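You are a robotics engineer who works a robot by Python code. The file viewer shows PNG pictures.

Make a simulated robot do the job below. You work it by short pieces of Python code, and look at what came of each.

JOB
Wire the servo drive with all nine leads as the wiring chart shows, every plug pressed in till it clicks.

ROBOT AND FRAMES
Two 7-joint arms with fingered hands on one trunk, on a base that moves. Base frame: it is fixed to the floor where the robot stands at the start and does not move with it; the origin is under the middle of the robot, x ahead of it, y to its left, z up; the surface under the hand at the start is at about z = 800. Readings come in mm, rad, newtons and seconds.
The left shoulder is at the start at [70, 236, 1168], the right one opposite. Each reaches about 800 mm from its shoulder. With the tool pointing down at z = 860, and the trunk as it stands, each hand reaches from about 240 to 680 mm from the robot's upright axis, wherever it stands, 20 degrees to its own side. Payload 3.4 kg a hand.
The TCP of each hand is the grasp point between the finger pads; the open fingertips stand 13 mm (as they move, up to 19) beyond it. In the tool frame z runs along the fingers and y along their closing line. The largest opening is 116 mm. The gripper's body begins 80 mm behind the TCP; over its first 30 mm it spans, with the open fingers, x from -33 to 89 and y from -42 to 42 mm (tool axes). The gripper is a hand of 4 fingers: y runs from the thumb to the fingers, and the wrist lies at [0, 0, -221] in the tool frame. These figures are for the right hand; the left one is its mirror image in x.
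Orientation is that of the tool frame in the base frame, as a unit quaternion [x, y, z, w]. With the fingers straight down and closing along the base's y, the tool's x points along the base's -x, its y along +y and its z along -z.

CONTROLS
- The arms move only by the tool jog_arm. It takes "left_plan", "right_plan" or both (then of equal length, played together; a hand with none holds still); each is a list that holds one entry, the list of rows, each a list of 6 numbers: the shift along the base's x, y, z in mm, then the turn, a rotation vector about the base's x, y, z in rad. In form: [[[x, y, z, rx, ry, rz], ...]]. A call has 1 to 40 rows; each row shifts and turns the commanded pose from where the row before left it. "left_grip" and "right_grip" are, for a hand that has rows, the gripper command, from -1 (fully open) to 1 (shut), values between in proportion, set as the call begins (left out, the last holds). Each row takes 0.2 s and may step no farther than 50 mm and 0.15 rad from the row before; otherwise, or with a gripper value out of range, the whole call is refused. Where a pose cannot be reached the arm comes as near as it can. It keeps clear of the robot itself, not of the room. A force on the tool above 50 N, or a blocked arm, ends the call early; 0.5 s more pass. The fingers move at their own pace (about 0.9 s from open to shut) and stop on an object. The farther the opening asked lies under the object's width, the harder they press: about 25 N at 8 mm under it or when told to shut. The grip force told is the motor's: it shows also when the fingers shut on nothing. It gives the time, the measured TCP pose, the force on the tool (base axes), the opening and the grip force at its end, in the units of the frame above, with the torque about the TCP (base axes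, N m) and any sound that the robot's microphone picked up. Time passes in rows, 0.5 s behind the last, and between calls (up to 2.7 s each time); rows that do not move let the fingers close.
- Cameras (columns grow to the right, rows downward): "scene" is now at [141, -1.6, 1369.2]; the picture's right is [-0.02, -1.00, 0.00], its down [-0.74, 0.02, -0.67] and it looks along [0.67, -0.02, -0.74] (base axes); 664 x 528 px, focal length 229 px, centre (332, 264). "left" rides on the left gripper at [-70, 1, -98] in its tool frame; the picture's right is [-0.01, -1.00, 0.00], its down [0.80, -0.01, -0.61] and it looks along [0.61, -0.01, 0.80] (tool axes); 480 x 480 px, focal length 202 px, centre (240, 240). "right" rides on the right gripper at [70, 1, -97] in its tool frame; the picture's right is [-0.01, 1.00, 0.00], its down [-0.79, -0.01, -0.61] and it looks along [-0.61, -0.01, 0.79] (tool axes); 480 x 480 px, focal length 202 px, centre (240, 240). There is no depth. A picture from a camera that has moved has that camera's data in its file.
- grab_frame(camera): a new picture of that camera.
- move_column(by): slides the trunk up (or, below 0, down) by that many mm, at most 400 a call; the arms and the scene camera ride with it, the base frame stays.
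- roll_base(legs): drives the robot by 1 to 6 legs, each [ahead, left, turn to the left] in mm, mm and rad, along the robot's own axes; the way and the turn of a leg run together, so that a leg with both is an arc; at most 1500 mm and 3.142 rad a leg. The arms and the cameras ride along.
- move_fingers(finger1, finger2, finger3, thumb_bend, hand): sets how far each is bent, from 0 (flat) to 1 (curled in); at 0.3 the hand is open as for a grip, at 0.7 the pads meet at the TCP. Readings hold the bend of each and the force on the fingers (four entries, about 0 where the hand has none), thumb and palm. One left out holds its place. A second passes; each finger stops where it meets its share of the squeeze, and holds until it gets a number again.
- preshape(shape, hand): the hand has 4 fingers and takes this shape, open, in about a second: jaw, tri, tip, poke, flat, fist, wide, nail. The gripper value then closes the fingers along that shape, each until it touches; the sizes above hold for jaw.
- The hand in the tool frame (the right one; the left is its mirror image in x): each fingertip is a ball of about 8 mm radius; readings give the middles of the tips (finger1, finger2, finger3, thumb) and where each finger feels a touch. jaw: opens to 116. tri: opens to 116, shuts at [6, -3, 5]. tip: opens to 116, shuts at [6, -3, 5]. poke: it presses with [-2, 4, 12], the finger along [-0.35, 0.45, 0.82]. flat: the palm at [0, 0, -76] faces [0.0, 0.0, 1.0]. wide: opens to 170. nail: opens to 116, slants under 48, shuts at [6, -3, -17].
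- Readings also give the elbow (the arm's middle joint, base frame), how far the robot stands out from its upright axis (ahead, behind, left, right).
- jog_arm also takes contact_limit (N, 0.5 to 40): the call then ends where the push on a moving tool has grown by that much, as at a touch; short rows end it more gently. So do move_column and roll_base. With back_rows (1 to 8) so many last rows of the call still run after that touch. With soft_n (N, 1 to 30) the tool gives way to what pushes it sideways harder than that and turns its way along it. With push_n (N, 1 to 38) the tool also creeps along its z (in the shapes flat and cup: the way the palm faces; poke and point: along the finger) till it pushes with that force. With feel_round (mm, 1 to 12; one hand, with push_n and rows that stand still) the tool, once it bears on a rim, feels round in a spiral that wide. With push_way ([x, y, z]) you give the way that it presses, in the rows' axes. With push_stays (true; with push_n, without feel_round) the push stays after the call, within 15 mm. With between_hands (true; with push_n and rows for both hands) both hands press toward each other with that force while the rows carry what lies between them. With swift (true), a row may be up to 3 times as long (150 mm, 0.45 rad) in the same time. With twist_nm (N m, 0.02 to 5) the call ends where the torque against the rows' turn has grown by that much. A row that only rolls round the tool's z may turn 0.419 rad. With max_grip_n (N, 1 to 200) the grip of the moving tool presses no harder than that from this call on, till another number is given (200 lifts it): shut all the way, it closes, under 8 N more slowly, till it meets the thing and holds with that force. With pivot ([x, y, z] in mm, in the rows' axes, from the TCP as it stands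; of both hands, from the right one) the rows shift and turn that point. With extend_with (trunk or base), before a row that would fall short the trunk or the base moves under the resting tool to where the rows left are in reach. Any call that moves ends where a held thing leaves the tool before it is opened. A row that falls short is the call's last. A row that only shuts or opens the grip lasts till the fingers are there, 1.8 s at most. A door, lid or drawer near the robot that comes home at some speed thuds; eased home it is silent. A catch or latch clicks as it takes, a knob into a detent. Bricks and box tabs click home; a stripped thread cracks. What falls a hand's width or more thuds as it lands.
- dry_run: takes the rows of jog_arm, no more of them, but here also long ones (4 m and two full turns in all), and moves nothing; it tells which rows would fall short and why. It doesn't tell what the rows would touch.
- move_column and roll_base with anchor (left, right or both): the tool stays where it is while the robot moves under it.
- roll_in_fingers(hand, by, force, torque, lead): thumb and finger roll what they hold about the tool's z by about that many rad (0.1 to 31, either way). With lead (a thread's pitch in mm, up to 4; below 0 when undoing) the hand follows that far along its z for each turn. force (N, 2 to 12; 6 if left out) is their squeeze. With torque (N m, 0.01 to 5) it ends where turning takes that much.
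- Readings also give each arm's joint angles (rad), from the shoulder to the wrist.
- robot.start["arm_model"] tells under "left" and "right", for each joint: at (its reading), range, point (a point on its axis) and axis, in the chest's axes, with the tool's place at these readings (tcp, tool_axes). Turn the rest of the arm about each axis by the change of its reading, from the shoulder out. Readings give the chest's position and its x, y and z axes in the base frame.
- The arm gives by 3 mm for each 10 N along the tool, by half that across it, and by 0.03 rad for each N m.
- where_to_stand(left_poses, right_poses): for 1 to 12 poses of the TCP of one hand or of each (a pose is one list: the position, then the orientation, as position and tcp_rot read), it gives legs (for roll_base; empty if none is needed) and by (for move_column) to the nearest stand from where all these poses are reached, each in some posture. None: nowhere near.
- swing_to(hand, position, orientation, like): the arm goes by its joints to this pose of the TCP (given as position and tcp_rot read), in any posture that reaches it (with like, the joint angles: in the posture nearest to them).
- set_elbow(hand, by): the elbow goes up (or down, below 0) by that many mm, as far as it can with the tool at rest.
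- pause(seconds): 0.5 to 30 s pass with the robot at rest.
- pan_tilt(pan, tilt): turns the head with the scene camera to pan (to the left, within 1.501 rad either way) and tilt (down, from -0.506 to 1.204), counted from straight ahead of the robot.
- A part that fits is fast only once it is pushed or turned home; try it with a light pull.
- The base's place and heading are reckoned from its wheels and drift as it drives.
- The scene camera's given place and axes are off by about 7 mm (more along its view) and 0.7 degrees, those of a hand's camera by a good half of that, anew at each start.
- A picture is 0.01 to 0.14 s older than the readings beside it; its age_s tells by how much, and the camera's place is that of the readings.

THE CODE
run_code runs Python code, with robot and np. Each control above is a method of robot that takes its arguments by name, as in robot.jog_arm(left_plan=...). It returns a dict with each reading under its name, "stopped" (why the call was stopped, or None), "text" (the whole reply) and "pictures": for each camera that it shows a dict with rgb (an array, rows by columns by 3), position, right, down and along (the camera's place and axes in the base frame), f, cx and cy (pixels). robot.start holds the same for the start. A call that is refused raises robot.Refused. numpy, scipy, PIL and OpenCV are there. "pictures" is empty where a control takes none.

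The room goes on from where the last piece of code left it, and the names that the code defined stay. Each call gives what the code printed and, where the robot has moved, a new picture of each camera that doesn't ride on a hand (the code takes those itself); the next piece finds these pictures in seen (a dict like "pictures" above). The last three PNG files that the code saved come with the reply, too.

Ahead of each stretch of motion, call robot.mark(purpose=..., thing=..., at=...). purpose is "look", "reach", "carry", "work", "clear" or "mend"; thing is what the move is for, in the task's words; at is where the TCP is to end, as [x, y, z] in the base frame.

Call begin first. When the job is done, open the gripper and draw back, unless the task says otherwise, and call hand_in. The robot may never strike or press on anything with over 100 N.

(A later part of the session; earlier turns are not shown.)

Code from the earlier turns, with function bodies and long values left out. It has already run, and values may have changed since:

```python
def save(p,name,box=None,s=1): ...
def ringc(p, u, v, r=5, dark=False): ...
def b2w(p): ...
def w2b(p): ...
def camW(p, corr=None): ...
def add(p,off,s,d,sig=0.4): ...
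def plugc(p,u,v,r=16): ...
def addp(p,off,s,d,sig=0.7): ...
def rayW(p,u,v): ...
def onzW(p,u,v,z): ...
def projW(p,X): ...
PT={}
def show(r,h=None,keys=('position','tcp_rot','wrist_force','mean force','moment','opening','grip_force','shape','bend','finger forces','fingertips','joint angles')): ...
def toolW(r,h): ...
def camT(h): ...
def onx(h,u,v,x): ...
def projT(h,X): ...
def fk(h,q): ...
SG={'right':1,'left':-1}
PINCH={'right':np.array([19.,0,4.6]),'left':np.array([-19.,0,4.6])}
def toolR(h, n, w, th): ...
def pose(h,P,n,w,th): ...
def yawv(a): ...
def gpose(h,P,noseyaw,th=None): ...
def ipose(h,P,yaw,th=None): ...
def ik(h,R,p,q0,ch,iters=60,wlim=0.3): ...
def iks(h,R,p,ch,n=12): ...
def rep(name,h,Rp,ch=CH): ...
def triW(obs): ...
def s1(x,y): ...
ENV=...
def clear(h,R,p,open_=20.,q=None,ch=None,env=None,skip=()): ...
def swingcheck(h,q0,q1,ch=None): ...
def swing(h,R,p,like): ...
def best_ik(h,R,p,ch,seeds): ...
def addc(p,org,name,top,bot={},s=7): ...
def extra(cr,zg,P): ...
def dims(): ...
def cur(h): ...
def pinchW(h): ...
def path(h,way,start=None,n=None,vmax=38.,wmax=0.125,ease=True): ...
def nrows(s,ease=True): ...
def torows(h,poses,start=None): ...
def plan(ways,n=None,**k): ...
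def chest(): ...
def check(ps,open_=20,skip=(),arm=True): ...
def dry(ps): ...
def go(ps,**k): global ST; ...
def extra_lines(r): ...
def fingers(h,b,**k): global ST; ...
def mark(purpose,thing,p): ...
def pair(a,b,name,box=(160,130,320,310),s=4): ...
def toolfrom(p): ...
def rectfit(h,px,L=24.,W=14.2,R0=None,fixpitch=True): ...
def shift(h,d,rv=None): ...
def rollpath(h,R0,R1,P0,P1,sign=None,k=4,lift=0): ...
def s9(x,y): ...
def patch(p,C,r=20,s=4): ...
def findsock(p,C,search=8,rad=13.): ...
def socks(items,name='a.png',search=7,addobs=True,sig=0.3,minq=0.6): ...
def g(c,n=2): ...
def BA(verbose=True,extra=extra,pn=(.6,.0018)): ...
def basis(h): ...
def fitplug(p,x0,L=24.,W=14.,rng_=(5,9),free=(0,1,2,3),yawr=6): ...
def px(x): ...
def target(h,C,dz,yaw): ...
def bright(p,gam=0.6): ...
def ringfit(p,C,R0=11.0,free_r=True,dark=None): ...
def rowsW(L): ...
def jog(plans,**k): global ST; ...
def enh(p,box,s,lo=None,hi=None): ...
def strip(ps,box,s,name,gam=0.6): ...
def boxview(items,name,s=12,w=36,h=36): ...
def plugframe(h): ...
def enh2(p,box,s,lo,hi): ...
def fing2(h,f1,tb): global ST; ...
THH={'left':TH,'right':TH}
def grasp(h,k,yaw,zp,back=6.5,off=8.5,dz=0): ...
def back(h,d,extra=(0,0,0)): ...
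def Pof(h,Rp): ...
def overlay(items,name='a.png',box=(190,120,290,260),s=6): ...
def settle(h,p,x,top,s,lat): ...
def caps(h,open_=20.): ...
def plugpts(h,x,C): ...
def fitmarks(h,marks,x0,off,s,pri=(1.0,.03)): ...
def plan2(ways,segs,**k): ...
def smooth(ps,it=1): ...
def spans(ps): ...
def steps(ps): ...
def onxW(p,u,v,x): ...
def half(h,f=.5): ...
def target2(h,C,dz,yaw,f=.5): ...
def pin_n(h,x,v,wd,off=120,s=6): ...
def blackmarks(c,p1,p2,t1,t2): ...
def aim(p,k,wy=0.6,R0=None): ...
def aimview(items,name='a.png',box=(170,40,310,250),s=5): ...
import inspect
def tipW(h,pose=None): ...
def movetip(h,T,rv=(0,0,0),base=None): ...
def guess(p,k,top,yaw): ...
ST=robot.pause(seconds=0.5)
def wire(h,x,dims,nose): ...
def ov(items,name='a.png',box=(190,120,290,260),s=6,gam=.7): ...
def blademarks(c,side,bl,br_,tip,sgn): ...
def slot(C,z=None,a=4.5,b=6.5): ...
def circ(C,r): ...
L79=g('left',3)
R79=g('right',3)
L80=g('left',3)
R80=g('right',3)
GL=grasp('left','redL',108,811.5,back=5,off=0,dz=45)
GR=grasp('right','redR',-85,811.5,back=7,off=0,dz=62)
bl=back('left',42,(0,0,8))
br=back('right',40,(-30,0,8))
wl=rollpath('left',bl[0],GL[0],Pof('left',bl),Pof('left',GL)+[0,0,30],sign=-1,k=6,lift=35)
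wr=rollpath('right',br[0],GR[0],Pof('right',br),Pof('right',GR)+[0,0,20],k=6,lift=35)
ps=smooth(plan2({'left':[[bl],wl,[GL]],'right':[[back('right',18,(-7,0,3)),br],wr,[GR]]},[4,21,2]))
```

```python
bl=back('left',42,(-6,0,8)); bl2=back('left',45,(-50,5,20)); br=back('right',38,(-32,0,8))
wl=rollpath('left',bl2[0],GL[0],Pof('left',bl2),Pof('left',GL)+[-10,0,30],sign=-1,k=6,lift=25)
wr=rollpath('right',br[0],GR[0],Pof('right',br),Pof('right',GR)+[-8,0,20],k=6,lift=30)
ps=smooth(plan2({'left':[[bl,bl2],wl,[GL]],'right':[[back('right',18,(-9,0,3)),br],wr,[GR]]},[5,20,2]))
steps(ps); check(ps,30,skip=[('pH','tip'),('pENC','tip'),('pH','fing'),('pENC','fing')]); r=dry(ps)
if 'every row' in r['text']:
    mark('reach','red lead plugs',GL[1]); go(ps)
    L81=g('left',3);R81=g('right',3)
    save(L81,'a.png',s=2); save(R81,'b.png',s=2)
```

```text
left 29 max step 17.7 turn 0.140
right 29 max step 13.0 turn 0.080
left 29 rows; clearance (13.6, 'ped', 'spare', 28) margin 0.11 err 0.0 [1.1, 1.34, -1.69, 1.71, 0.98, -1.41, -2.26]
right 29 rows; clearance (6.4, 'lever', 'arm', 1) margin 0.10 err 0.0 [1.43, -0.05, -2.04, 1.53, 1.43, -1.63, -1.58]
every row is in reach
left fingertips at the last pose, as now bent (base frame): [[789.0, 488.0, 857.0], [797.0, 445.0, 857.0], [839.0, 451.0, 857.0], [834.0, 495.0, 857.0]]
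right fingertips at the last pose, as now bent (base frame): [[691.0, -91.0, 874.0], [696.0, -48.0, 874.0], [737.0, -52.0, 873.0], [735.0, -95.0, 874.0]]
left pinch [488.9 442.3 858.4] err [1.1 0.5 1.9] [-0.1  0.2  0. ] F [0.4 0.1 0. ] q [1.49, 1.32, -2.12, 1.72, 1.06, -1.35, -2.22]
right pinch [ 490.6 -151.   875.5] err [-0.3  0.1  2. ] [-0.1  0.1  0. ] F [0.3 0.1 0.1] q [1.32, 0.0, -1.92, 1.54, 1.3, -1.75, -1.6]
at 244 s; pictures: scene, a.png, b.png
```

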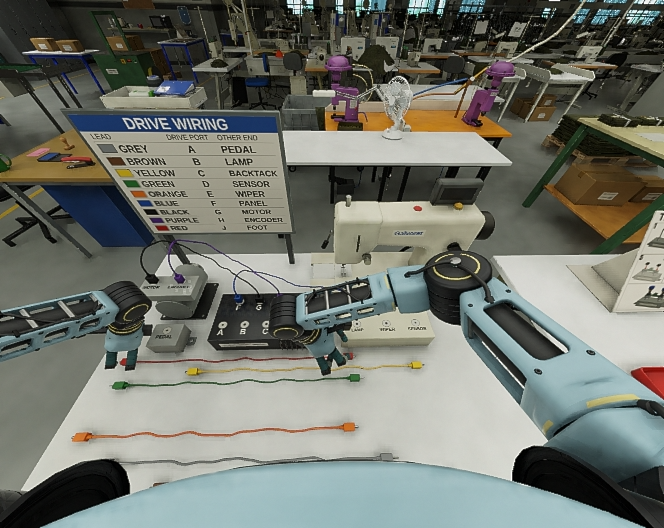

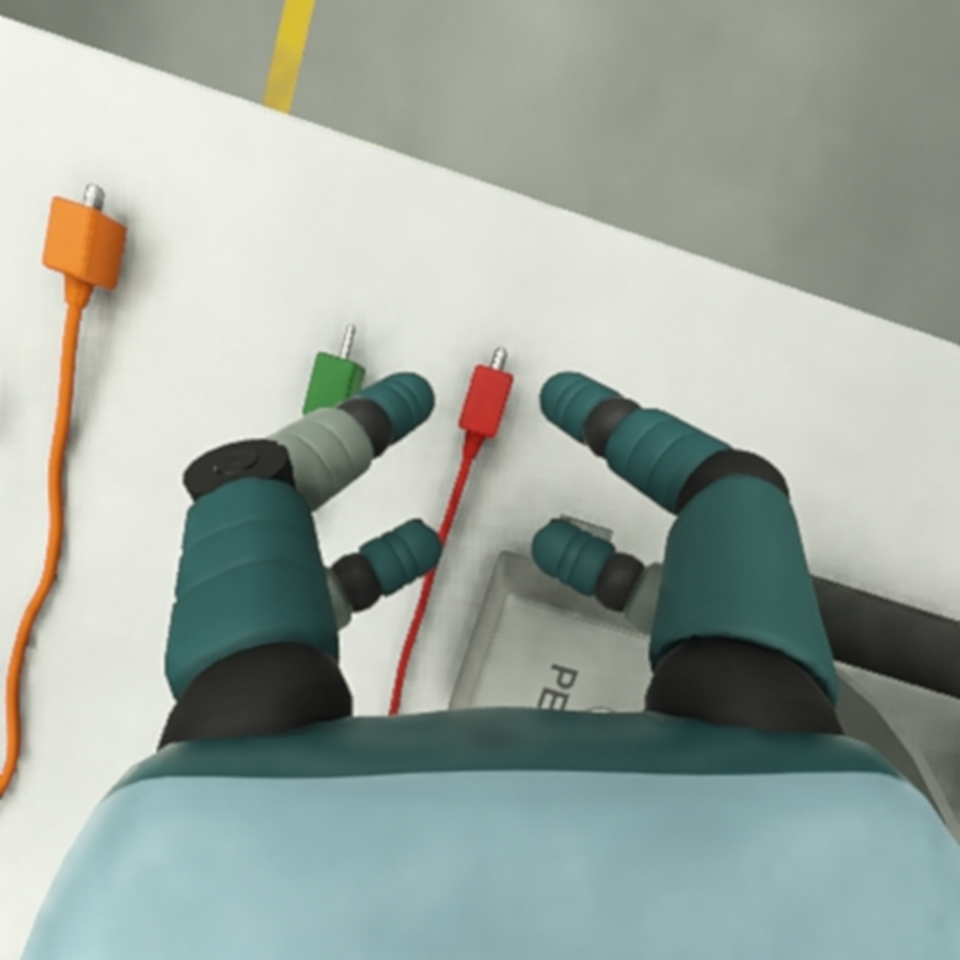

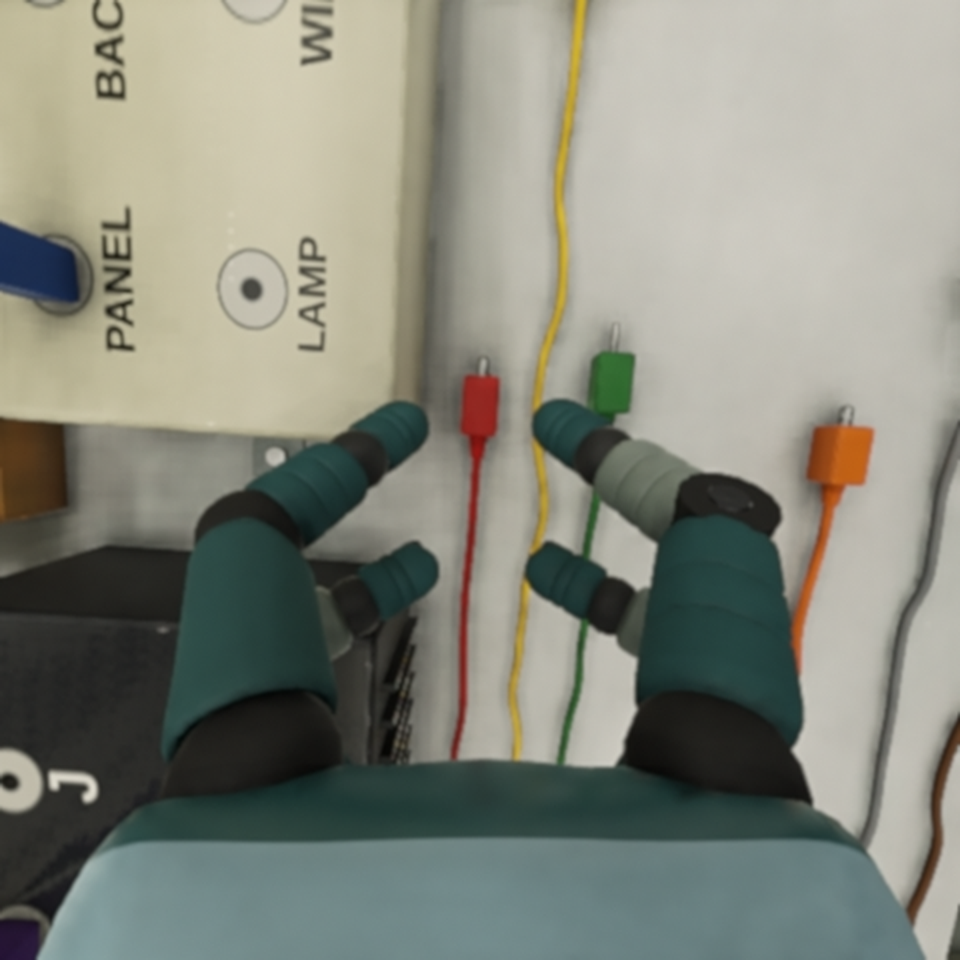

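```python
for nm,u,v,z in [('mach top',406,5,859),('mach top',392,400,859),('mach bot',440,5,800.5),('mach bot',421,400,800.5),('mach side',5,418,859),('mach side',330,437,859),('drv side top',5,616,869.3),('drv side top',170,621,869.3),('drv side bot',110,546,800.5),('drv side bot',330,560,800.5),('drv front top',372,680,869.3),('fin',415,618,805),('fin',392,700,855),('yellow',540,400,802.5),('yellow',527,580,802.5),('yellow',562,280,802.5),('LAMP',252,289,859)]:
    print(nm,onzW(R81,u/2,v/2,z))
for nm,u,v,z in [('ped top',506,594,848.5),('ped top',470,708,848.5),('ped top',640,634,848.5),('ped bot',500,551,800.5),('ped bot',452,700,800.5),('tab',562,515,803),('tab',612,530,803)]:
    print(nm,onzW(L81,u/2,v/2,z))
print(px(guess(L81,'redL',815,90)),px(guess(R81,'redR',815,-90)))
xl=fitplug(L81,guess(L81,'redL',815,90),25.4,15,rng_=(6,6),free=(0,1,2,3)); xr=fitplug(R81,guess(R81,'redR',815,-90),25.4,15,rng_=(6,6),free=(0,1,2,3)); print(px(xl),px(xr))
DR=(25.4,15,14.5)
def plugW(p,x):
    h=p['cam'];Rt,t=toolfrom(p); c,n=plugpts(h,x,[[0,0,0],[1,0,0]])@Rt.T+t; n=n-c; return c,np.degrees(np.arctan2(n[1],n[0]))
print(plugW(L81,xl),plugW(R81,xr))
ov([(L81,xl,DR,9),(R81,xr,DR,9)],box=(215,160,270,240),s=11)
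```

```text
mach top [ 522.  -268.6  859. ]
mach top [ 520.2 -157.1  859. ]
mach bot [ 521.6 -322.4  800.5]
mach bot [ 519.7 -161.3  800.5]
mach side [ 644.3 -141.6  859. ]
mach side [ 539.6 -143.7  859. ]
drv side top [636.4 -79.8 869.3]
drv side top [584.4 -82.3 869.3]
drv side bot [665.6 -80.1 800.5]
drv side bot [559.1 -81.5 800.5]
drv front top [519.7 -67.3 869.3]
fin [515.6 -57.4 805. ]
fin [515.5 -50.4 855. ]
yellow [ 465.  -165.5  802.5]
yellow [463.  -79.7 802.5]
yellow [ 460.4 -218.2  802.5]
LAMP [ 565.2 -187.5  859. ]
ped top [511.6 387.8 848.5]
ped top [512.8 346.8 848.5]
ped top [556.7 388.4 848.5]
ped bot [512.1 387.  800.5]
ped bot [513.4 313.4 800.5]
tab [531.7 410.8 803. ]
tab [554.1 411.3 803. ]
[s 3.7 lat -0.1 top -41.1 yaw 18.1 pitch 0.0] [s 7.3 lat 0.3 top -60.0 yaw 5.1 pitch 0.0]
[s 2.0 lat -0.5 top -42.2 yaw 17.9 pitch 0.0] [s 8.8 lat -0.1 top -59.2 yaw 4.5 pitch 0.0]
(array([486.5, 444.9, 813.9]), np.float64(90.15877251738199)) (array([ 492. , -159.6,  815.8]), np.float64(-89.45433418936017))
at 244 s; pictures: a.png
```

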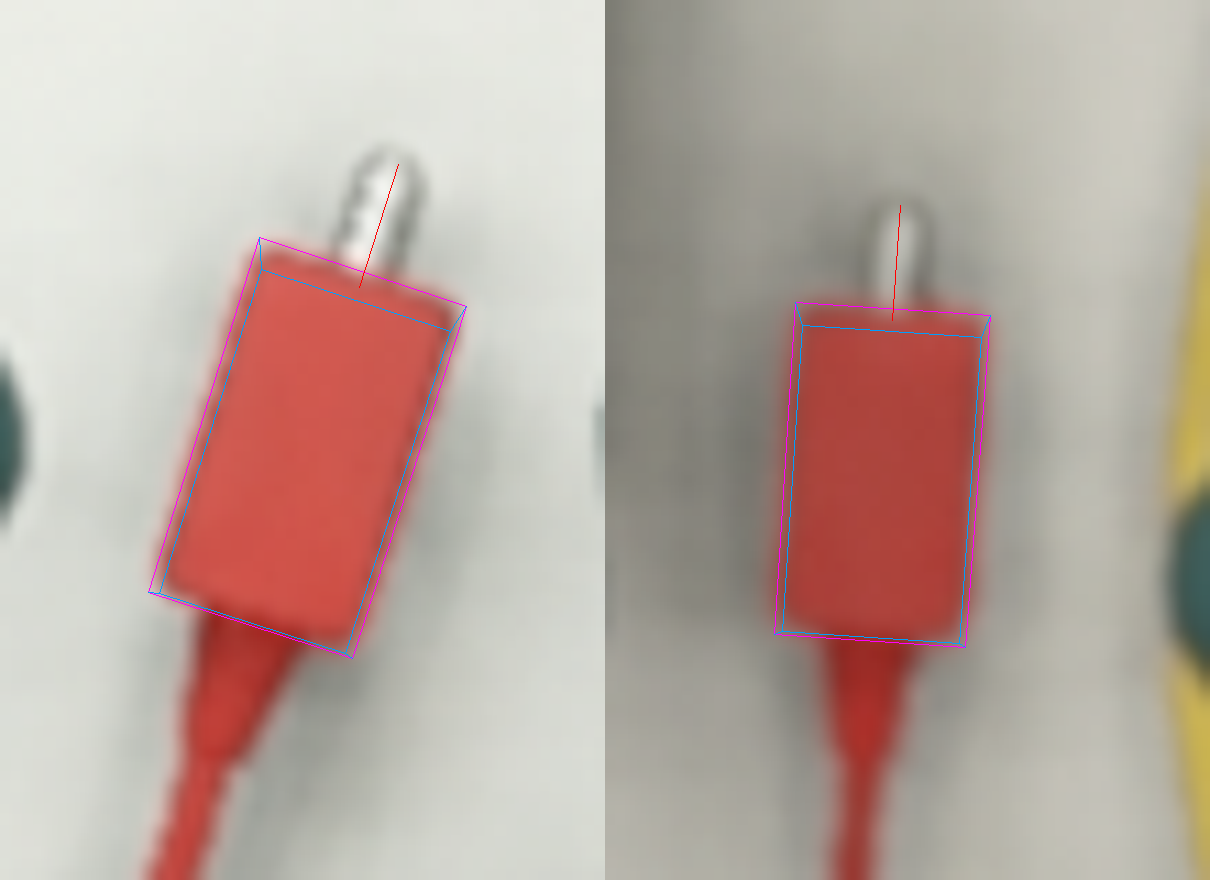

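```python
ENV['mach']=([519.8,-396,800],[646,-143.8,859.5]); ENV['drive']=([519.3,-82.5,800],[664,218,870]); ENV['fins']=([515,-60,800],[520,20,860]); ENV['ped']=([511.8,308,800],[576,388,849]); ENV['pedtab']=([531,388,800],[555,412,806]); ENV['tab']=([562,-144,800],[588,-120,806])
for nm,u,v,rp in [('tip',402,425,25),('j3',361,457,24),('mid',310,492,40),('j2',243,540,47),('prox',245,640,78),('base',255,765,85)]:
    X=onx('right',u/2,v/2,19) if 'h' in inspect.signature(onx).parameters else None
    Rc_,tc_=camT('right'); print(nm,X,'r %.1f'%(rp/2/202*((X-tc_)@Rc_[:,2])))
for nm,u,v,rp in [('tip',413,570,25),('j3',355,605,23),('mid',320,622,33)]:
    X=onx('right',u/2,v/2,-19); print(nm,X,'r %.1f'%(rp/2/202*((X-tc_)@Rc_[:,2])))
print(ST['right_fingertips'])
```

```text
tip [ 19.  -22.5   6.1] r 7.2
j3 [ 19.  -30.6 -10.2] r 6.1
mid [ 19.  -38.9 -24.2] r 9.1
j2 [ 19.  -47.2 -39.2] r 9.3
prox [ 19.  -36.9 -60.8] r 12.1
base [ 19.  -28.  -77.5] r 10.4
tip [-19.  -20.9 -14.9] r 7.6
j3 [-19.  -35.4 -27.2] r 6.4
mid [-19.  -43.5 -32.5] r 8.8
[[18.6, 22.2, 4.2], [-18.7, 20.1, -17.6], [-19.4, -20.6, -16.8], [18.8, -23.4, 5.2]]
at 244 s; pictures: none, as the robot has not moved
```

```python
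def fine(h,tb=22.5):
    L=[]
    def seg(a,b,ra,rb,nm,n=7):
        for t in np.linspace(0,1,n): L.append((np.array(a)*(1-t)+np.array(b)*t,ra*(1-t)+rb*t,nm))
    for g_ in (1,-1):
        k=47.2+(tb-22.5)*.45
        seg((19,g_*tb,4.8),(19,g_*(tb+8.3),-10.3),8,7.5,'tip');seg((19,g_*(tb+8.3),-10.3),(19,g_*k,-39.2),8,10,'fing');seg((19,g_*k,-39.2),(19,g_*28,-78),11,12,'prox')
        seg((-19,g_*20.5,-17),(-19,g_*35.4,-27.2),8,7.5,'stip');seg((-19,g_*35.4,-27.2),(-19,g_*61,-46.5),8,10.5,'spare');seg((-19,g_*61,-46.5),(-19,g_*28,-78),11,12,'sprox')
    P=np.array([l[0] for l in L],float);P[:,0]*=SG[h]; return P,np.array([l[1] for l in L]),[l[2] for l in L]
def clr(h,T,keys,tb=22.5):
    P,rad,nm=fine(h,tb); X=P@T[0].T+T[1]; out=[]
    for k in keys:
        lo,hi=ENV[k]; d=np.linalg.norm(np.maximum(0,np.maximum(np.array(lo)-X,X-np.array(hi))),axis=1)-rad; i=d.argmin(); out.append((round(float(d[i]),1),k,nm[i]))
    return out
PT['redR']=np.array([492.,-159.6,808]);PT['redL']=np.array([486.5,444.9,808])
def graspat(h,k,yaw,zp,back,dx=0,ny=None):
    R=toolR(h,yawv(yaw),[0,0,1],THH[h]); n=yawv(ny if ny is not None else (90 if h=='left' else -90))
    P=np.array([PT[k][0]+dx,PT[k][1],zp])-back*n
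    return R,P-R@PINCH[h]
for yw in (-95,-90,-85,-80,-75):
    for bk in (5,7.5,10):
        print(yw,bk,clr('right',graspat('right','redR',yw,811.5,bk,-1),['mach','drive','fins'],18.5))
for yw in (100,104,108,112):
    for bk in (3.5,5.5): print(yw,bk,clr('left',graspat('left','redL',yw,811.5,bk),['ped','pedtab']))
```

```text
-95 5 [(-8.7, 'mach', 'fing'), (-11.4, 'drive', 'sprox'), (12.1, 'fins', 'sprox')]
-95 7.5 [(-8.3, 'mach', 'fing'), (-12.0, 'drive', 'sprox'), (9.7, 'fins', 'sprox')]
-95 10 [(-6.9, 'mach', 'fing'), (-12.0, 'drive', 'sprox'), (7.3, 'fins', 'sprox')]
-90 5 [(-8.3, 'mach', 'fing'), (-11.7, 'drive', 'sprox'), (8.8, 'fins', 'sprox')]
-90 7.5 [(-6.8, 'mach', 'fing'), (-11.8, 'drive', 'sprox'), (6.3, 'fins', 'sprox')]
-90 10 [(-5.4, 'mach', 'fing'), (-11.8, 'drive', 'sprox'), (3.9, 'fins', 'sprox')]
-85 5 [(-6.7, 'mach', 'fing'), (-11.7, 'drive', 'sprox'), (6.9, 'fins', 'sprox')]
-85 7.5 [(-4.9, 'mach', 'fing'), (-11.7, 'drive', 'sprox'), (4.4, 'fins', 'sprox')]
-85 10 [(-3.2, 'mach', 'fing'), (-11.7, 'drive', 'sprox'), (2.1, 'fins', 'sprox')]
-80 5 [(-4.1, 'mach', 'fing'), (-11.5, 'drive', 'sprox'), (6.8, 'fins', 'sprox')]
-80 7.5 [(-2.8, 'mach', 'fing'), (-11.5, 'drive', 'sprox'), (4.3, 'fins', 'sprox')]
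-80 10 [(-0.9, 'mach', 'tip'), (-11.5, 'drive', 'sprox'), (1.9, 'fins', 'sprox')]
-75 5 [(-2.1, 'mach', 'fing'), (-11.3, 'drive', 'sprox'), (6.7, 'fins', 'sprox')]
-75 7.5 [(-0.4, 'mach', 'fing'), (-11.3, 'drive', 'sprox'), (4.3, 'fins', 'sprox')]
-75 10 [(0.9, 'mach', 'tip'), (-11.3, 'drive', 'sprox'), (1.9, 'fins', 'sprox')]
100 3.5 [(-11.3, 'ped', 'sprox'), (5.1, 'pedtab', 'stip')]
100 5.5 [(-11.3, 'ped', 'sprox'), (5.1, 'pedtab', 'stip')]
104 3.5 [(-10.1, 'ped', 'sprox'), (3.7, 'pedtab', 'stip')]
104 5.5 [(-10.1, 'ped', 'sprox'), (3.7, 'pedtab', 'stip')]
108 3.5 [(-7.2, 'ped', 'sprox'), (2.4, 'pedtab', 'stip')]
108 5.5 [(-9.0, 'ped', 'sprox'), (2.4, 'pedtab', 'stip')]
112 3.5 [(-4.5, 'ped', 'sprox'), (1.2, 'pedtab', 'stip')]
112 5.5 [(-5.4, 'ped', 'sprox'), (1.2, 'pedtab', 'stip')]
at 244 s; pictures: none, as the robot has not moved
```

```python
def poseP(h,P,yaw): 
    R=toolR(h,yawv(yaw),[0,0,1],THH[h]); return R,np.array(P,float)-R@PINCH[h]
# place targets relative to what the hand cameras saw (removes reading noise)
def corrP(h,p): Rt,t=toolfrom(p); return pinchW(h)-(t+Rt@PINCH[h])
print(corrP('left',L81),corrP('right',R81))
TL=poseP('left',[486.8,443.2,811.6],120); TR=poseP('right',[487.6,-151.5,811.6],-50)
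wl=[(TL[0],TL[1]+[0,0,36]),(TL[0],TL[1]+[0,0,15]),TL]; wr=[(poseP('right',[487,-151.5,862],-54)),(TR[0],TR[1]+[0,0,22]),TR]
ps=plan({'left':wl,'right':wr},n=9)
for h,keys in (('left',['ped','pedtab']),('right',['mach','drive','fins'])):
    print(h,[min(clr(h,t,keys)) for t in ps[h]])
check(ps,30); r=dry(ps)
```

```text
[ 1.4 -1.   2.3] [-0.6 -0.3  0.5]
left [(13.8, 'ped', 'stip'), (14.9, 'ped', 'stip'), (16.0, 'ped', 'stip'), (17.2, 'ped', 'stip'), (15.1, 'ped', 'stip'), (14.1, 'ped', 'stip'), (14.1, 'ped', 'stip'), (4.7, 'pedtab', 'stip'), (-0.1, 'pedtab', 'stip')]
right [(9.5, 'mach', 'tip'), (9.7, 'mach', 'tip'), (9.5, 'mach', 'tip'), (8.8, 'mach', 'tip'), (7.9, 'mach', 'tip'), (7.5, 'mach', 'tip'), (7.9, 'mach', 'tip'), (8.3, 'mach', 'tip'), (8.3, 'mach', 'tip')]
left 9 rows; clearance (0.0, 'pedtab', 'spare', 8) margin 0.58 err 0.0 [1.05, 1.19, -1.71, 1.46, 1.08, -1.36, -2.14]
right 9 rows; clearance (3.3, 'table', 'spare', 8) margin 0.31 err 0.0 [1.23, 0.02, -2.11, 1.69, 0.93, -1.6, -1.93]
every row is in reach
left fingertips at the last pose, as now bent (base frame): [[788.0, 485.0, 810.0], [805.0, 444.0, 810.0], [845.0, 459.0, 810.0], [831.0, 500.0, 810.0]]
right fingertips at the last pose, as now bent (base frame): [[690.0, -104.0, 810.0], [670.0, -65.0, 810.0], [706.0, -45.0, 810.0], [729.0, -81.0, 809.0]]
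at 244 s; pictures: scene
```

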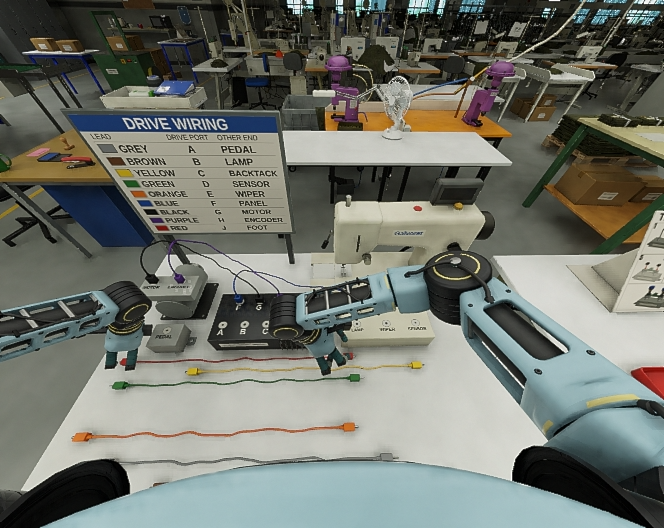

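```python
def setP(h,P):
    R,p=cur(h); ST[h+'_position']=list(w2b(np.array(P,float)-R@PINCH[h]))
def picP(p): Rt,t=toolfrom(p); return t+Rt@PINCH[p['cam']]
def sync(*ps):
    for p in ps: setP(p['cam'],.3*pinchW(p['cam'])+.7*picP(p))
setP('left',np.append(picP(L81)[:2],856.7)); setP('right',np.append(picP(R81)[:2],874.3))
ps=plan({'left':wl[:-1]+[(TL[0],TL[1]+[0,0,0.5])],'right':wr[:-1]+[(TR[0],TR[1]+[0,0,0.5])]},n=9)
mark('reach','red lead plugs',TL[1])
go(ps)
L82=g('left',3);R82=g('right',3)
xl=fitplug(L82,guess(L82,'redL',815,90),25.4,15,rng_=(4,4)); xr=fitplug(R82,guess(R82,'redR',815,-90),25.4,15,rng_=(4,4)); print(px(xl),px(xr)); print(plugW(L82,xl),plugW(R82,xr),picP(L82),picP(R82))
ov([(L82,xl,DR,9.5),(R82,xr,DR,9.5)],box=(160,120,320,320),s=4)
```

```text
left pinch [488.1 441.8 812.6] err [ 1.3 -1.4  0.4] [ 0.2  0.  -0. ] F [-0.2  0.2  0.6] q [1.37, 1.15, -2.13, 1.47, 1.2, -1.26, -2.08]
right pinch [ 486.3 -150.6  812.2] err [-1.3  0.9  0.1] [0.1 0.  0. ] F [ 0.   0.  -0.1] q [1.31, -0.02, -2.18, 1.7, 1.0, -1.53, -1.87]
[s 0.3 lat 0.4 top 4.5 yaw 29.5 pitch 0.0] [s 9.8 lat 1.9 top 3.3 yaw 39.2 pitch 0.0]
(array([487.1, 443.9, 816.8]), np.float64(90.402879357404)) (array([ 492. , -161.1,  815.7]), np.float64(-89.05903629232294)) [486.9 443.5 812.4] [ 487.1 -152.4  812.4]
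at 246 s; pictures: scene, a.png
```

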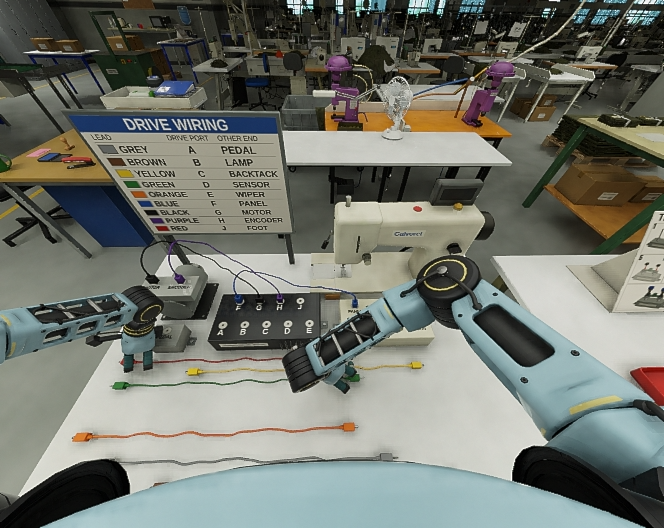

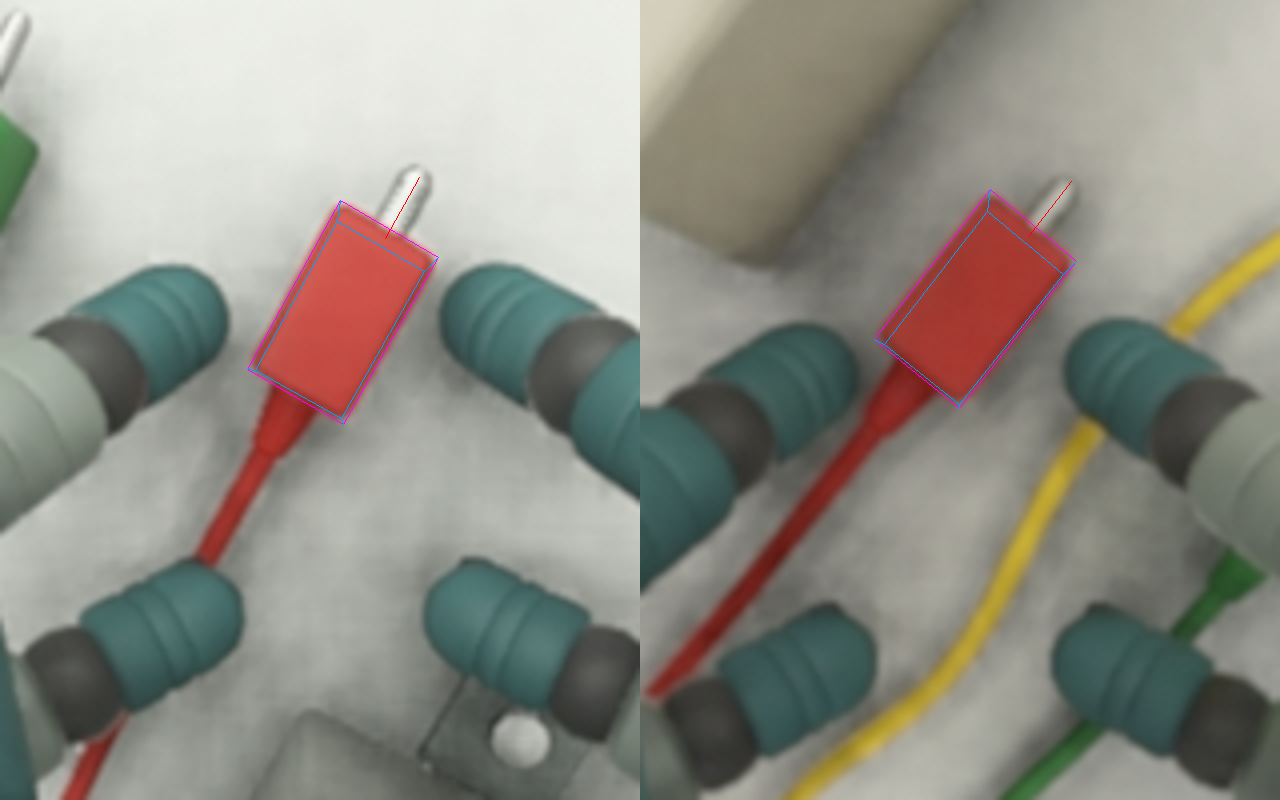

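```python
mark('work','red lead plugs: turn them into the pinch',shift('right',[-15,0,0])[1])
dl=np.array([-5.2,-3-1.5,-.6])/4
jog({'left':[list(dl)]*4,'right':[[-3.75,0,-.1]]*4})
L83=g('left',3);R83=g('right',3)
xl=fitplug(L83,[1.5,2,4.5,.4,0],25.4,15,rng_=(4,5),yawr=12); xr=fitplug(R83,[16,-4,3.5,.35,0],25.4,15,rng_=(6,7),yawr=15); print(px(xl),px(xr)); print(plugW(L83,xl),plugW(R83,xr),picP(L83),picP(R83))
ov([(L83,xl,DR,9.5),(R83,xr,DR,9.5)],box=(160,120,320,320),s=4)
```

```text
left pinch [482.6 437.4 812.3] F [ 0.6 -0.7 -0.6] mean [0. 0. 0.] M [-0.03, -0.01, -0.02] fing 0.0 0.0
right pinch [ 473.  -151.4  811.9] F [0.6 0.1 0.8] mean [0. 0. 0.] M [-0.01, 0.01, 0.01] fing 0.0 0.1
[s -0.8 lat 2.4 top 4.4 yaw 32.9 pitch 0.0] [s 15.8 lat 0.6 top 3.0 yaw 35.2 pitch 0.0]
(array([484.9, 438.4, 816.9]), np.float64(87.10917331625623)) (array([ 482. , -162.8,  815.2]), np.float64(-85.01077552391818)) [482.4 437.8 812.5] [ 472.3 -150.4  812.2]
at 247 s; pictures: scene, a.png
```

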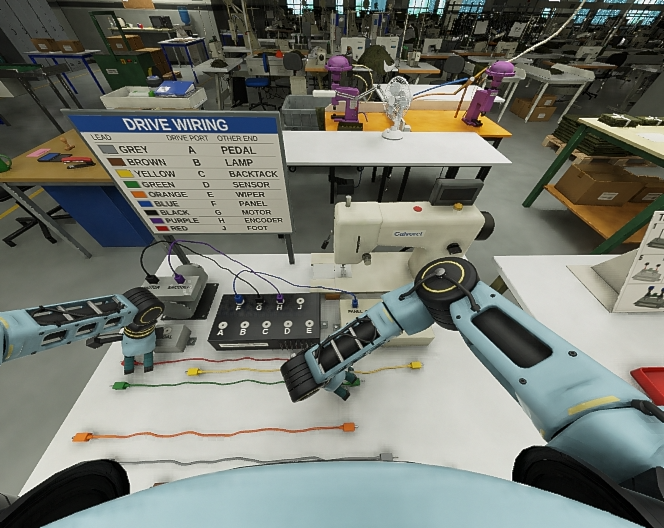

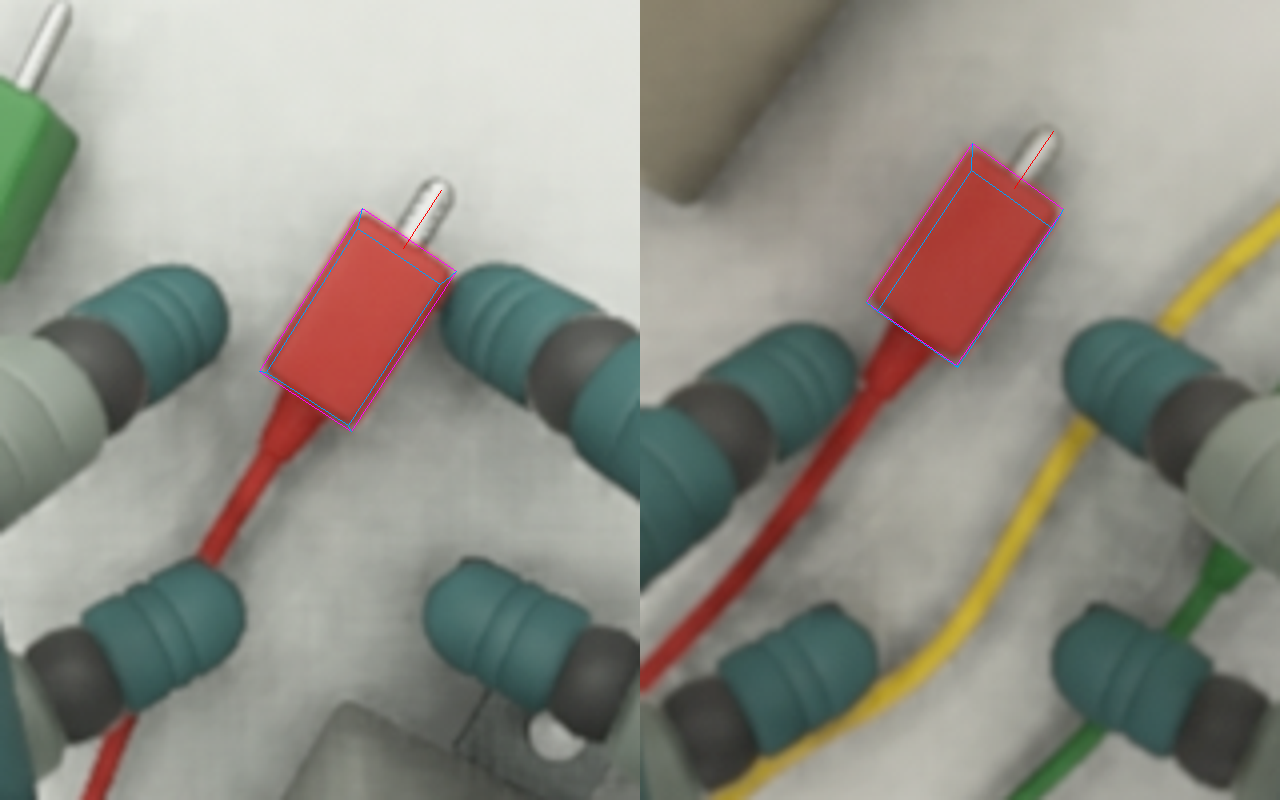

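```python
sync(L83,R83)
def bythumb(T,phi):
    u=np.array([np.cos(np.radians(phi)),np.sin(np.radians(phi)),0]); return poseP('right',np.array(T)-22.8*u,-90+phi)
w=[bythumb([483,-136,812.2],35),bythumb([476,-136,812.2],29),bythumb([487,-139,812.8],25),poseP('right',[469.8,-156.5,812.0],-67)]
ps={'right':path('right',w[:2],n=4)}; ps['right']+=path('right',w[2:],start=ps['right'][-1],n=4,ease=False)
print([min(clr('right',t,['mach','drive','fins'])) for t in ps['right']]); steps(ps)
go(ps)
fing2('left',None,0.68)
L84=g('left',3);R84=g('right',3)
xl=fitplug(L84,[1,-3,4.5,.2,0],25.4,15,rng_=(5,6),yawr=15); xr=fitplug(R84,[6,0,3.5,.2,0],25.4,15,rng_=(6,7),yawr=15); print(px(xl),px(xr)); print(plugW(L84,xl),plugW(R84,xr),picP(L84),picP(R84))
ov([(L84,xl,DR,9.5),(R84,xr,DR,9.5)],box=(160,120,320,320),s=4)
```

```text
[(22.8, 'drive', 'prox'), (23.8, 'fins', 'sprox'), (23.7, 'fins', 'sprox'), (23.5, 'fins', 'sprox'), (17.4, 'fins', 'sprox'), (12.3, 'fins', 'sprox'), (8.8, 'fins', 'sprox'), (5.2, 'drive', 'sprox')]
right 8 max step 7.3 turn 0.066
right pinch [ 470.4 -156.7  811.8] err [ 0.5 -0.2 -0.2] [-0.   0.3  0.3] F [-1.3 -0.2  3.9] q [1.24, -0.03, -2.1, 1.6, 1.1, -1.61, -1.72]
left bend [0.6, 0.66, 0.66, 0.68] forces [0.2, 0.0, 0.0, 0.0, 0.2, 0.0] tips [-19.1, 23.2, 4.8] [-18.9, -11.3, 5.4] F [ 0.  -0.2  0.2]
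[s 2.8 lat -4.9 top 4.9 yaw 21.2 pitch 0.0] [s 5.4 lat 5.1 top 3.9 yaw 36.4 pitch 0.0]
(array([477. , 438.2, 817.8]), np.float64(98.79019691170951)) (array([ 467.6, -164.9,  814.4]), np.float64(-103.14787870045542)) [482.7 438.2 812.9] [ 470.1 -157.9  810.5]
at 252 s; pictures: scene, a.png
```

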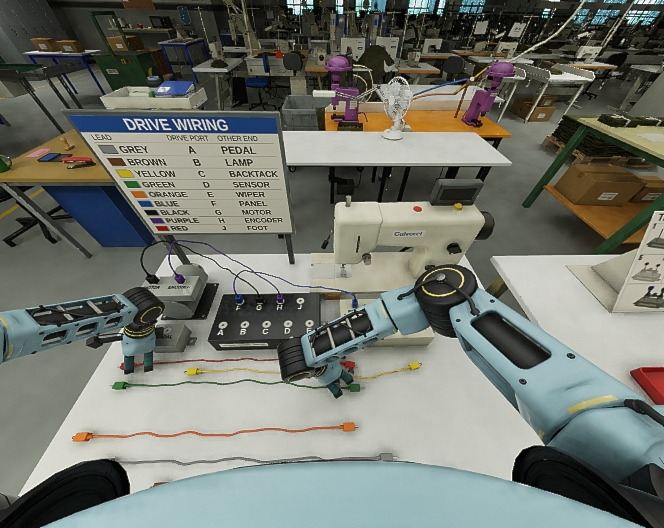

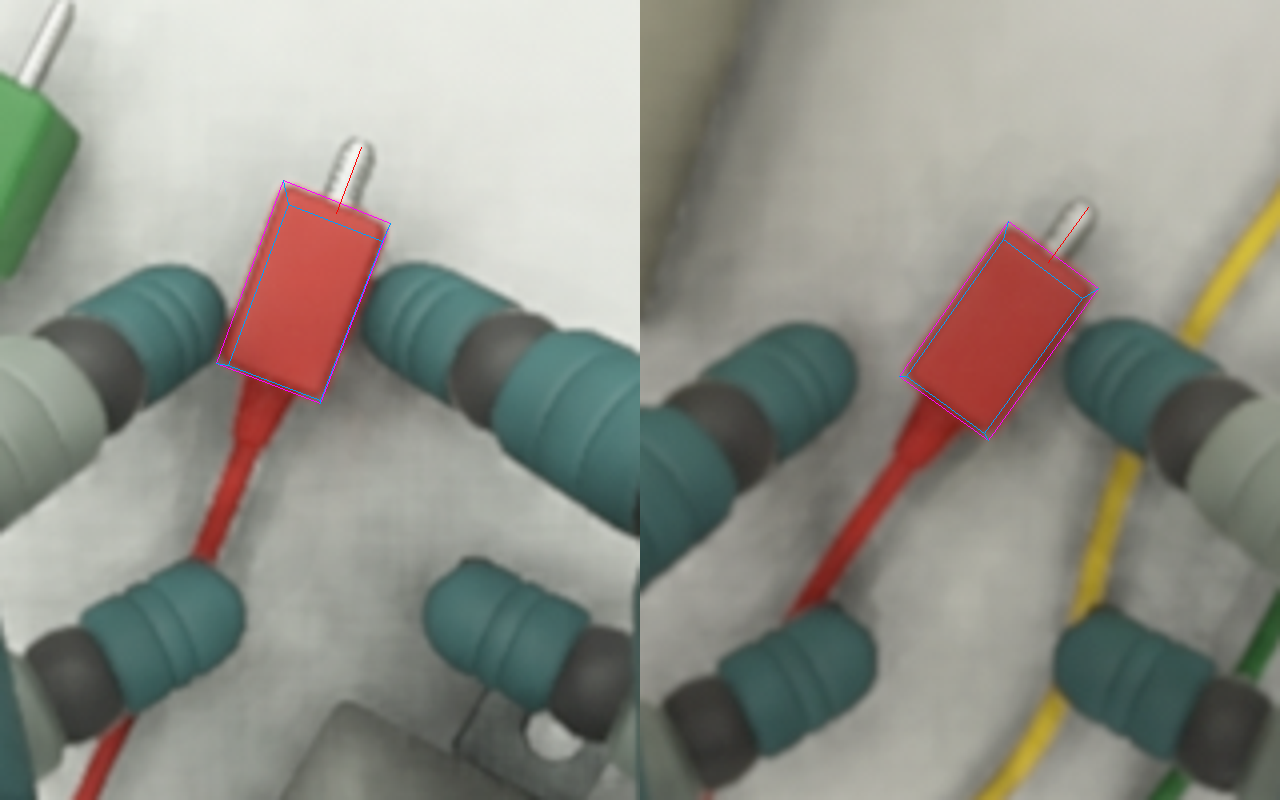

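```python
n_=yawv(-67); u_=np.array([np.cos(np.radians(23)),np.sin(np.radians(23)),0])
mark('reach','red lead plugs',shift('right',4.5*n_-3*u_)[1])
jog({'right':[[0,0,3.5],list(2.5*n_-1.5*u_),list(2.3*n_-1.5*u_+[0,0,-.8]),[0,0,-1.5]]})
fing2('right',0.68,0.675); fing2('left',0.69,None)
L85=g('left',3);R85=g('right',3)
xl=fitplug(L85,[3,-3,4.5,.3,0],25.4,15,rng_=(5,6),yawr=15); xr=fitplug(R85,[2,0,3.5,.4,0],25.4,15,rng_=(6,7),yawr=15); print(px(xl),px(xr)); print(plugW(L85,xl),plugW(R85,xr),picP(L85),picP(R85))
ov([(L85,xl,DR,9.5),(R85,xr,DR,9.5)],box=(160,120,320,320),s=4)
```

```text
right pinch [ 470.3 -163.9  812.4] F [ 0.5 -0.6 -0.5] mean [0. 0. 0.] M [-0.02, 0.03, 0.03] fing 0.1 0.0
right bend [0.62, 0.66, 0.68, 0.68] forces [8.0, 0.0, 0.0, 0.0, 9.6, 0.0] tips [19.4, 19.2, 7.0] [19.8, -10.5, 4.2] F [0.2 0.5 1. ]
left bend [0.62, 0.66, 0.66, 0.67] forces [5.2, 0.1, 0.0, 0.0, 2.8, 0.1] tips [-18.6, 17.4, 7.7] [-18.0, -11.0, 3.5] F [-0.2 -1.   1.1]
[s 2.0 lat -3.4 top 4.0 yaw 21.2 pitch 0.0] [s -1.0 lat 5.8 top 3.1 yaw 11.3 pitch 0.0]
(array([479.8, 436.4, 817.1]), np.float64(98.63352376387542)) (array([ 464.9, -164.5,  817.1]), np.float64(-78.07283917534595)) [483.7 436.4 813.1] [ 470.5 -163.1  813.9]
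at 256 s; pictures: scene, a.png
```

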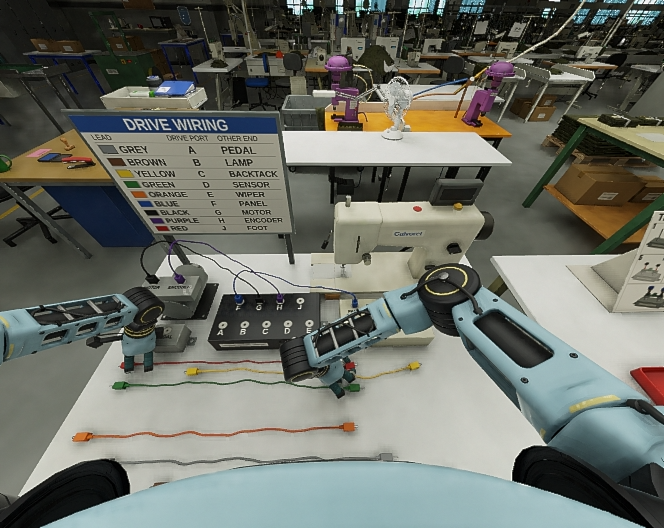

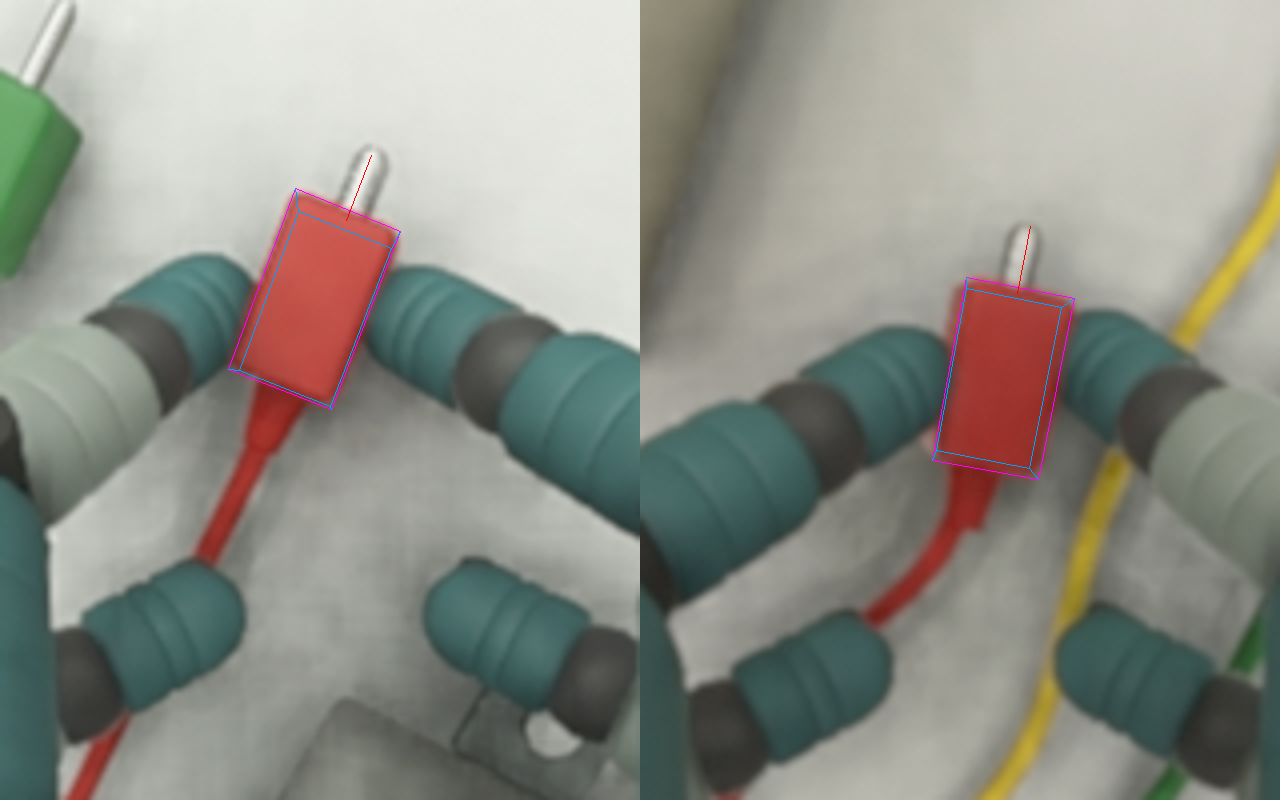

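```python
sync(L85,R85)
fing2('left',None,0.70)
tl=poseP('left',[440,432,842],113); tr=poseP('right',[435,-162,842],-75)
ps=plan({'left':[shift('left',[-2,0,18]),tl],'right':[shift('right',[-2,0,18]),tr]},n=5); spans(ps)
print([min(clr('left',t,['ped'])) for t in ps['left']],[min(clr('right',t,['mach','drive','fins'])) for t in ps['right']])
mark('carry','red lead',tl[1]); go(ps)
for h in ('left','right'): print(ST[h+'_finger forces'],ST[h+'_fingertips'],ST[h+'_touch'])
L86=g('left',3);R86=g('right',3)
strip([L86,R86],(160,120,320,320),4,'a.png',gam=.8)
```

```text
left bend [0.59, 0.66, 0.66, 0.7] forces [10.8, 0.1, 0.0, 0.0, 8.1, 0.0] tips [-19.2, 21.7, 9.2] [-18.5, -5.1, 5.1] F [0.8 0.5 4.1]
span [602, 600, 594]
[(6.4, 'ped', 'sprox'), (13.8, 'ped', 'stip'), (11.1, 'ped', 'stip'), (8.5, 'ped', 'spare'), (8.7, 'ped', 'spare')] [(5.6, 'drive', 'sprox'), (7.3, 'drive', 'sprox'), (12.4, 'drive', 'sprox'), (23.5, 'drive', 'sprox'), (30.2, 'drive', 'sprox')]
left pinch [438.7 432.8 841.2] err [-1.1  0.8 -0.8] [-0.  -0.4  0.4] F [0.4 0.3 0.2] q [1.43, 1.41, -2.14, 1.83, 1.0, -1.34, -2.07]
right pinch [ 437.  -160.3  841.7] err [ 2.1  1.7 -0.3] [-0.  -0.1 -0.2] F [ 0.7  0.5 -0.1] q [1.25, 0.0, -2.02, 1.72, 1.17, -1.72, -1.52]
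Traceback (most recent call last):
  File "code136", line 8, in <module>
    for h in ('left','right'): print(ST[h+'_finger forces'],ST[h+'_fingertips'],ST[h+'_touch'])
                                                                                ~~^^^^^^^^^^^^
KeyError: 'left_touch'
at 259 s; pictures: scene
```

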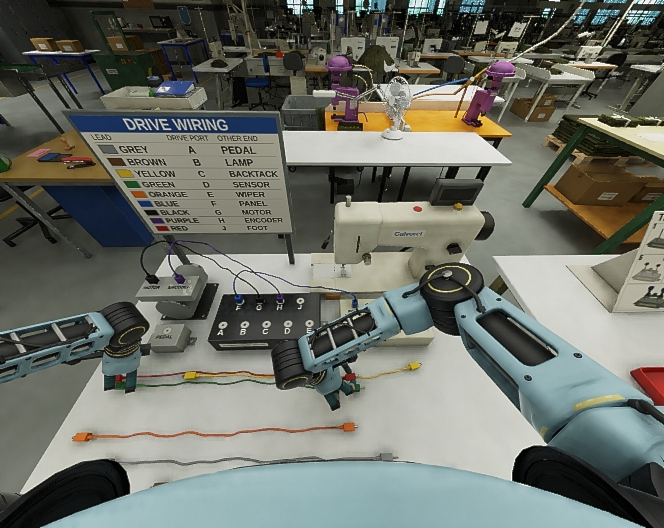

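```python
for h in ('left','right'): print(ST[h+'_finger forces'],ST[h+'_fingertips'],ST.get(h+'_touch'),ST[h+'_bend'])
L86=g('left',3);R86=g('right',3);S86=g('scene',3)
strip([L86,R86],(120,80,360,360),3,'a.png',gam=.8); save(S86,'b.png',box=(70,300,450,440),s=4)
```

```text
[0.0, 0.0, 0.0, 0.0, 0.1, 0.0] [[-18.3, 15.2, 8.8], [18.3, 21.2, -17.3], [19.2, -21.0, -17.2], [-17.8, -15.9, 6.6]] None [0.64, 0.66, 0.66, 0.67]
[7.0, 0.1, 0.1, 0.1, 7.1, 0.0] [[19.2, 20.1, 8.1], [-19.7, 21.7, -18.0], [-19.0, -20.0, -16.6], [18.0, -6.7, 1.8]] [[20.3, 15.1, 6.9], None, None, [16.8, -0.9, 2.6]] [0.61, 0.66, 0.66, 0.68]
at 259 s; pictures: a.png, b.png
```

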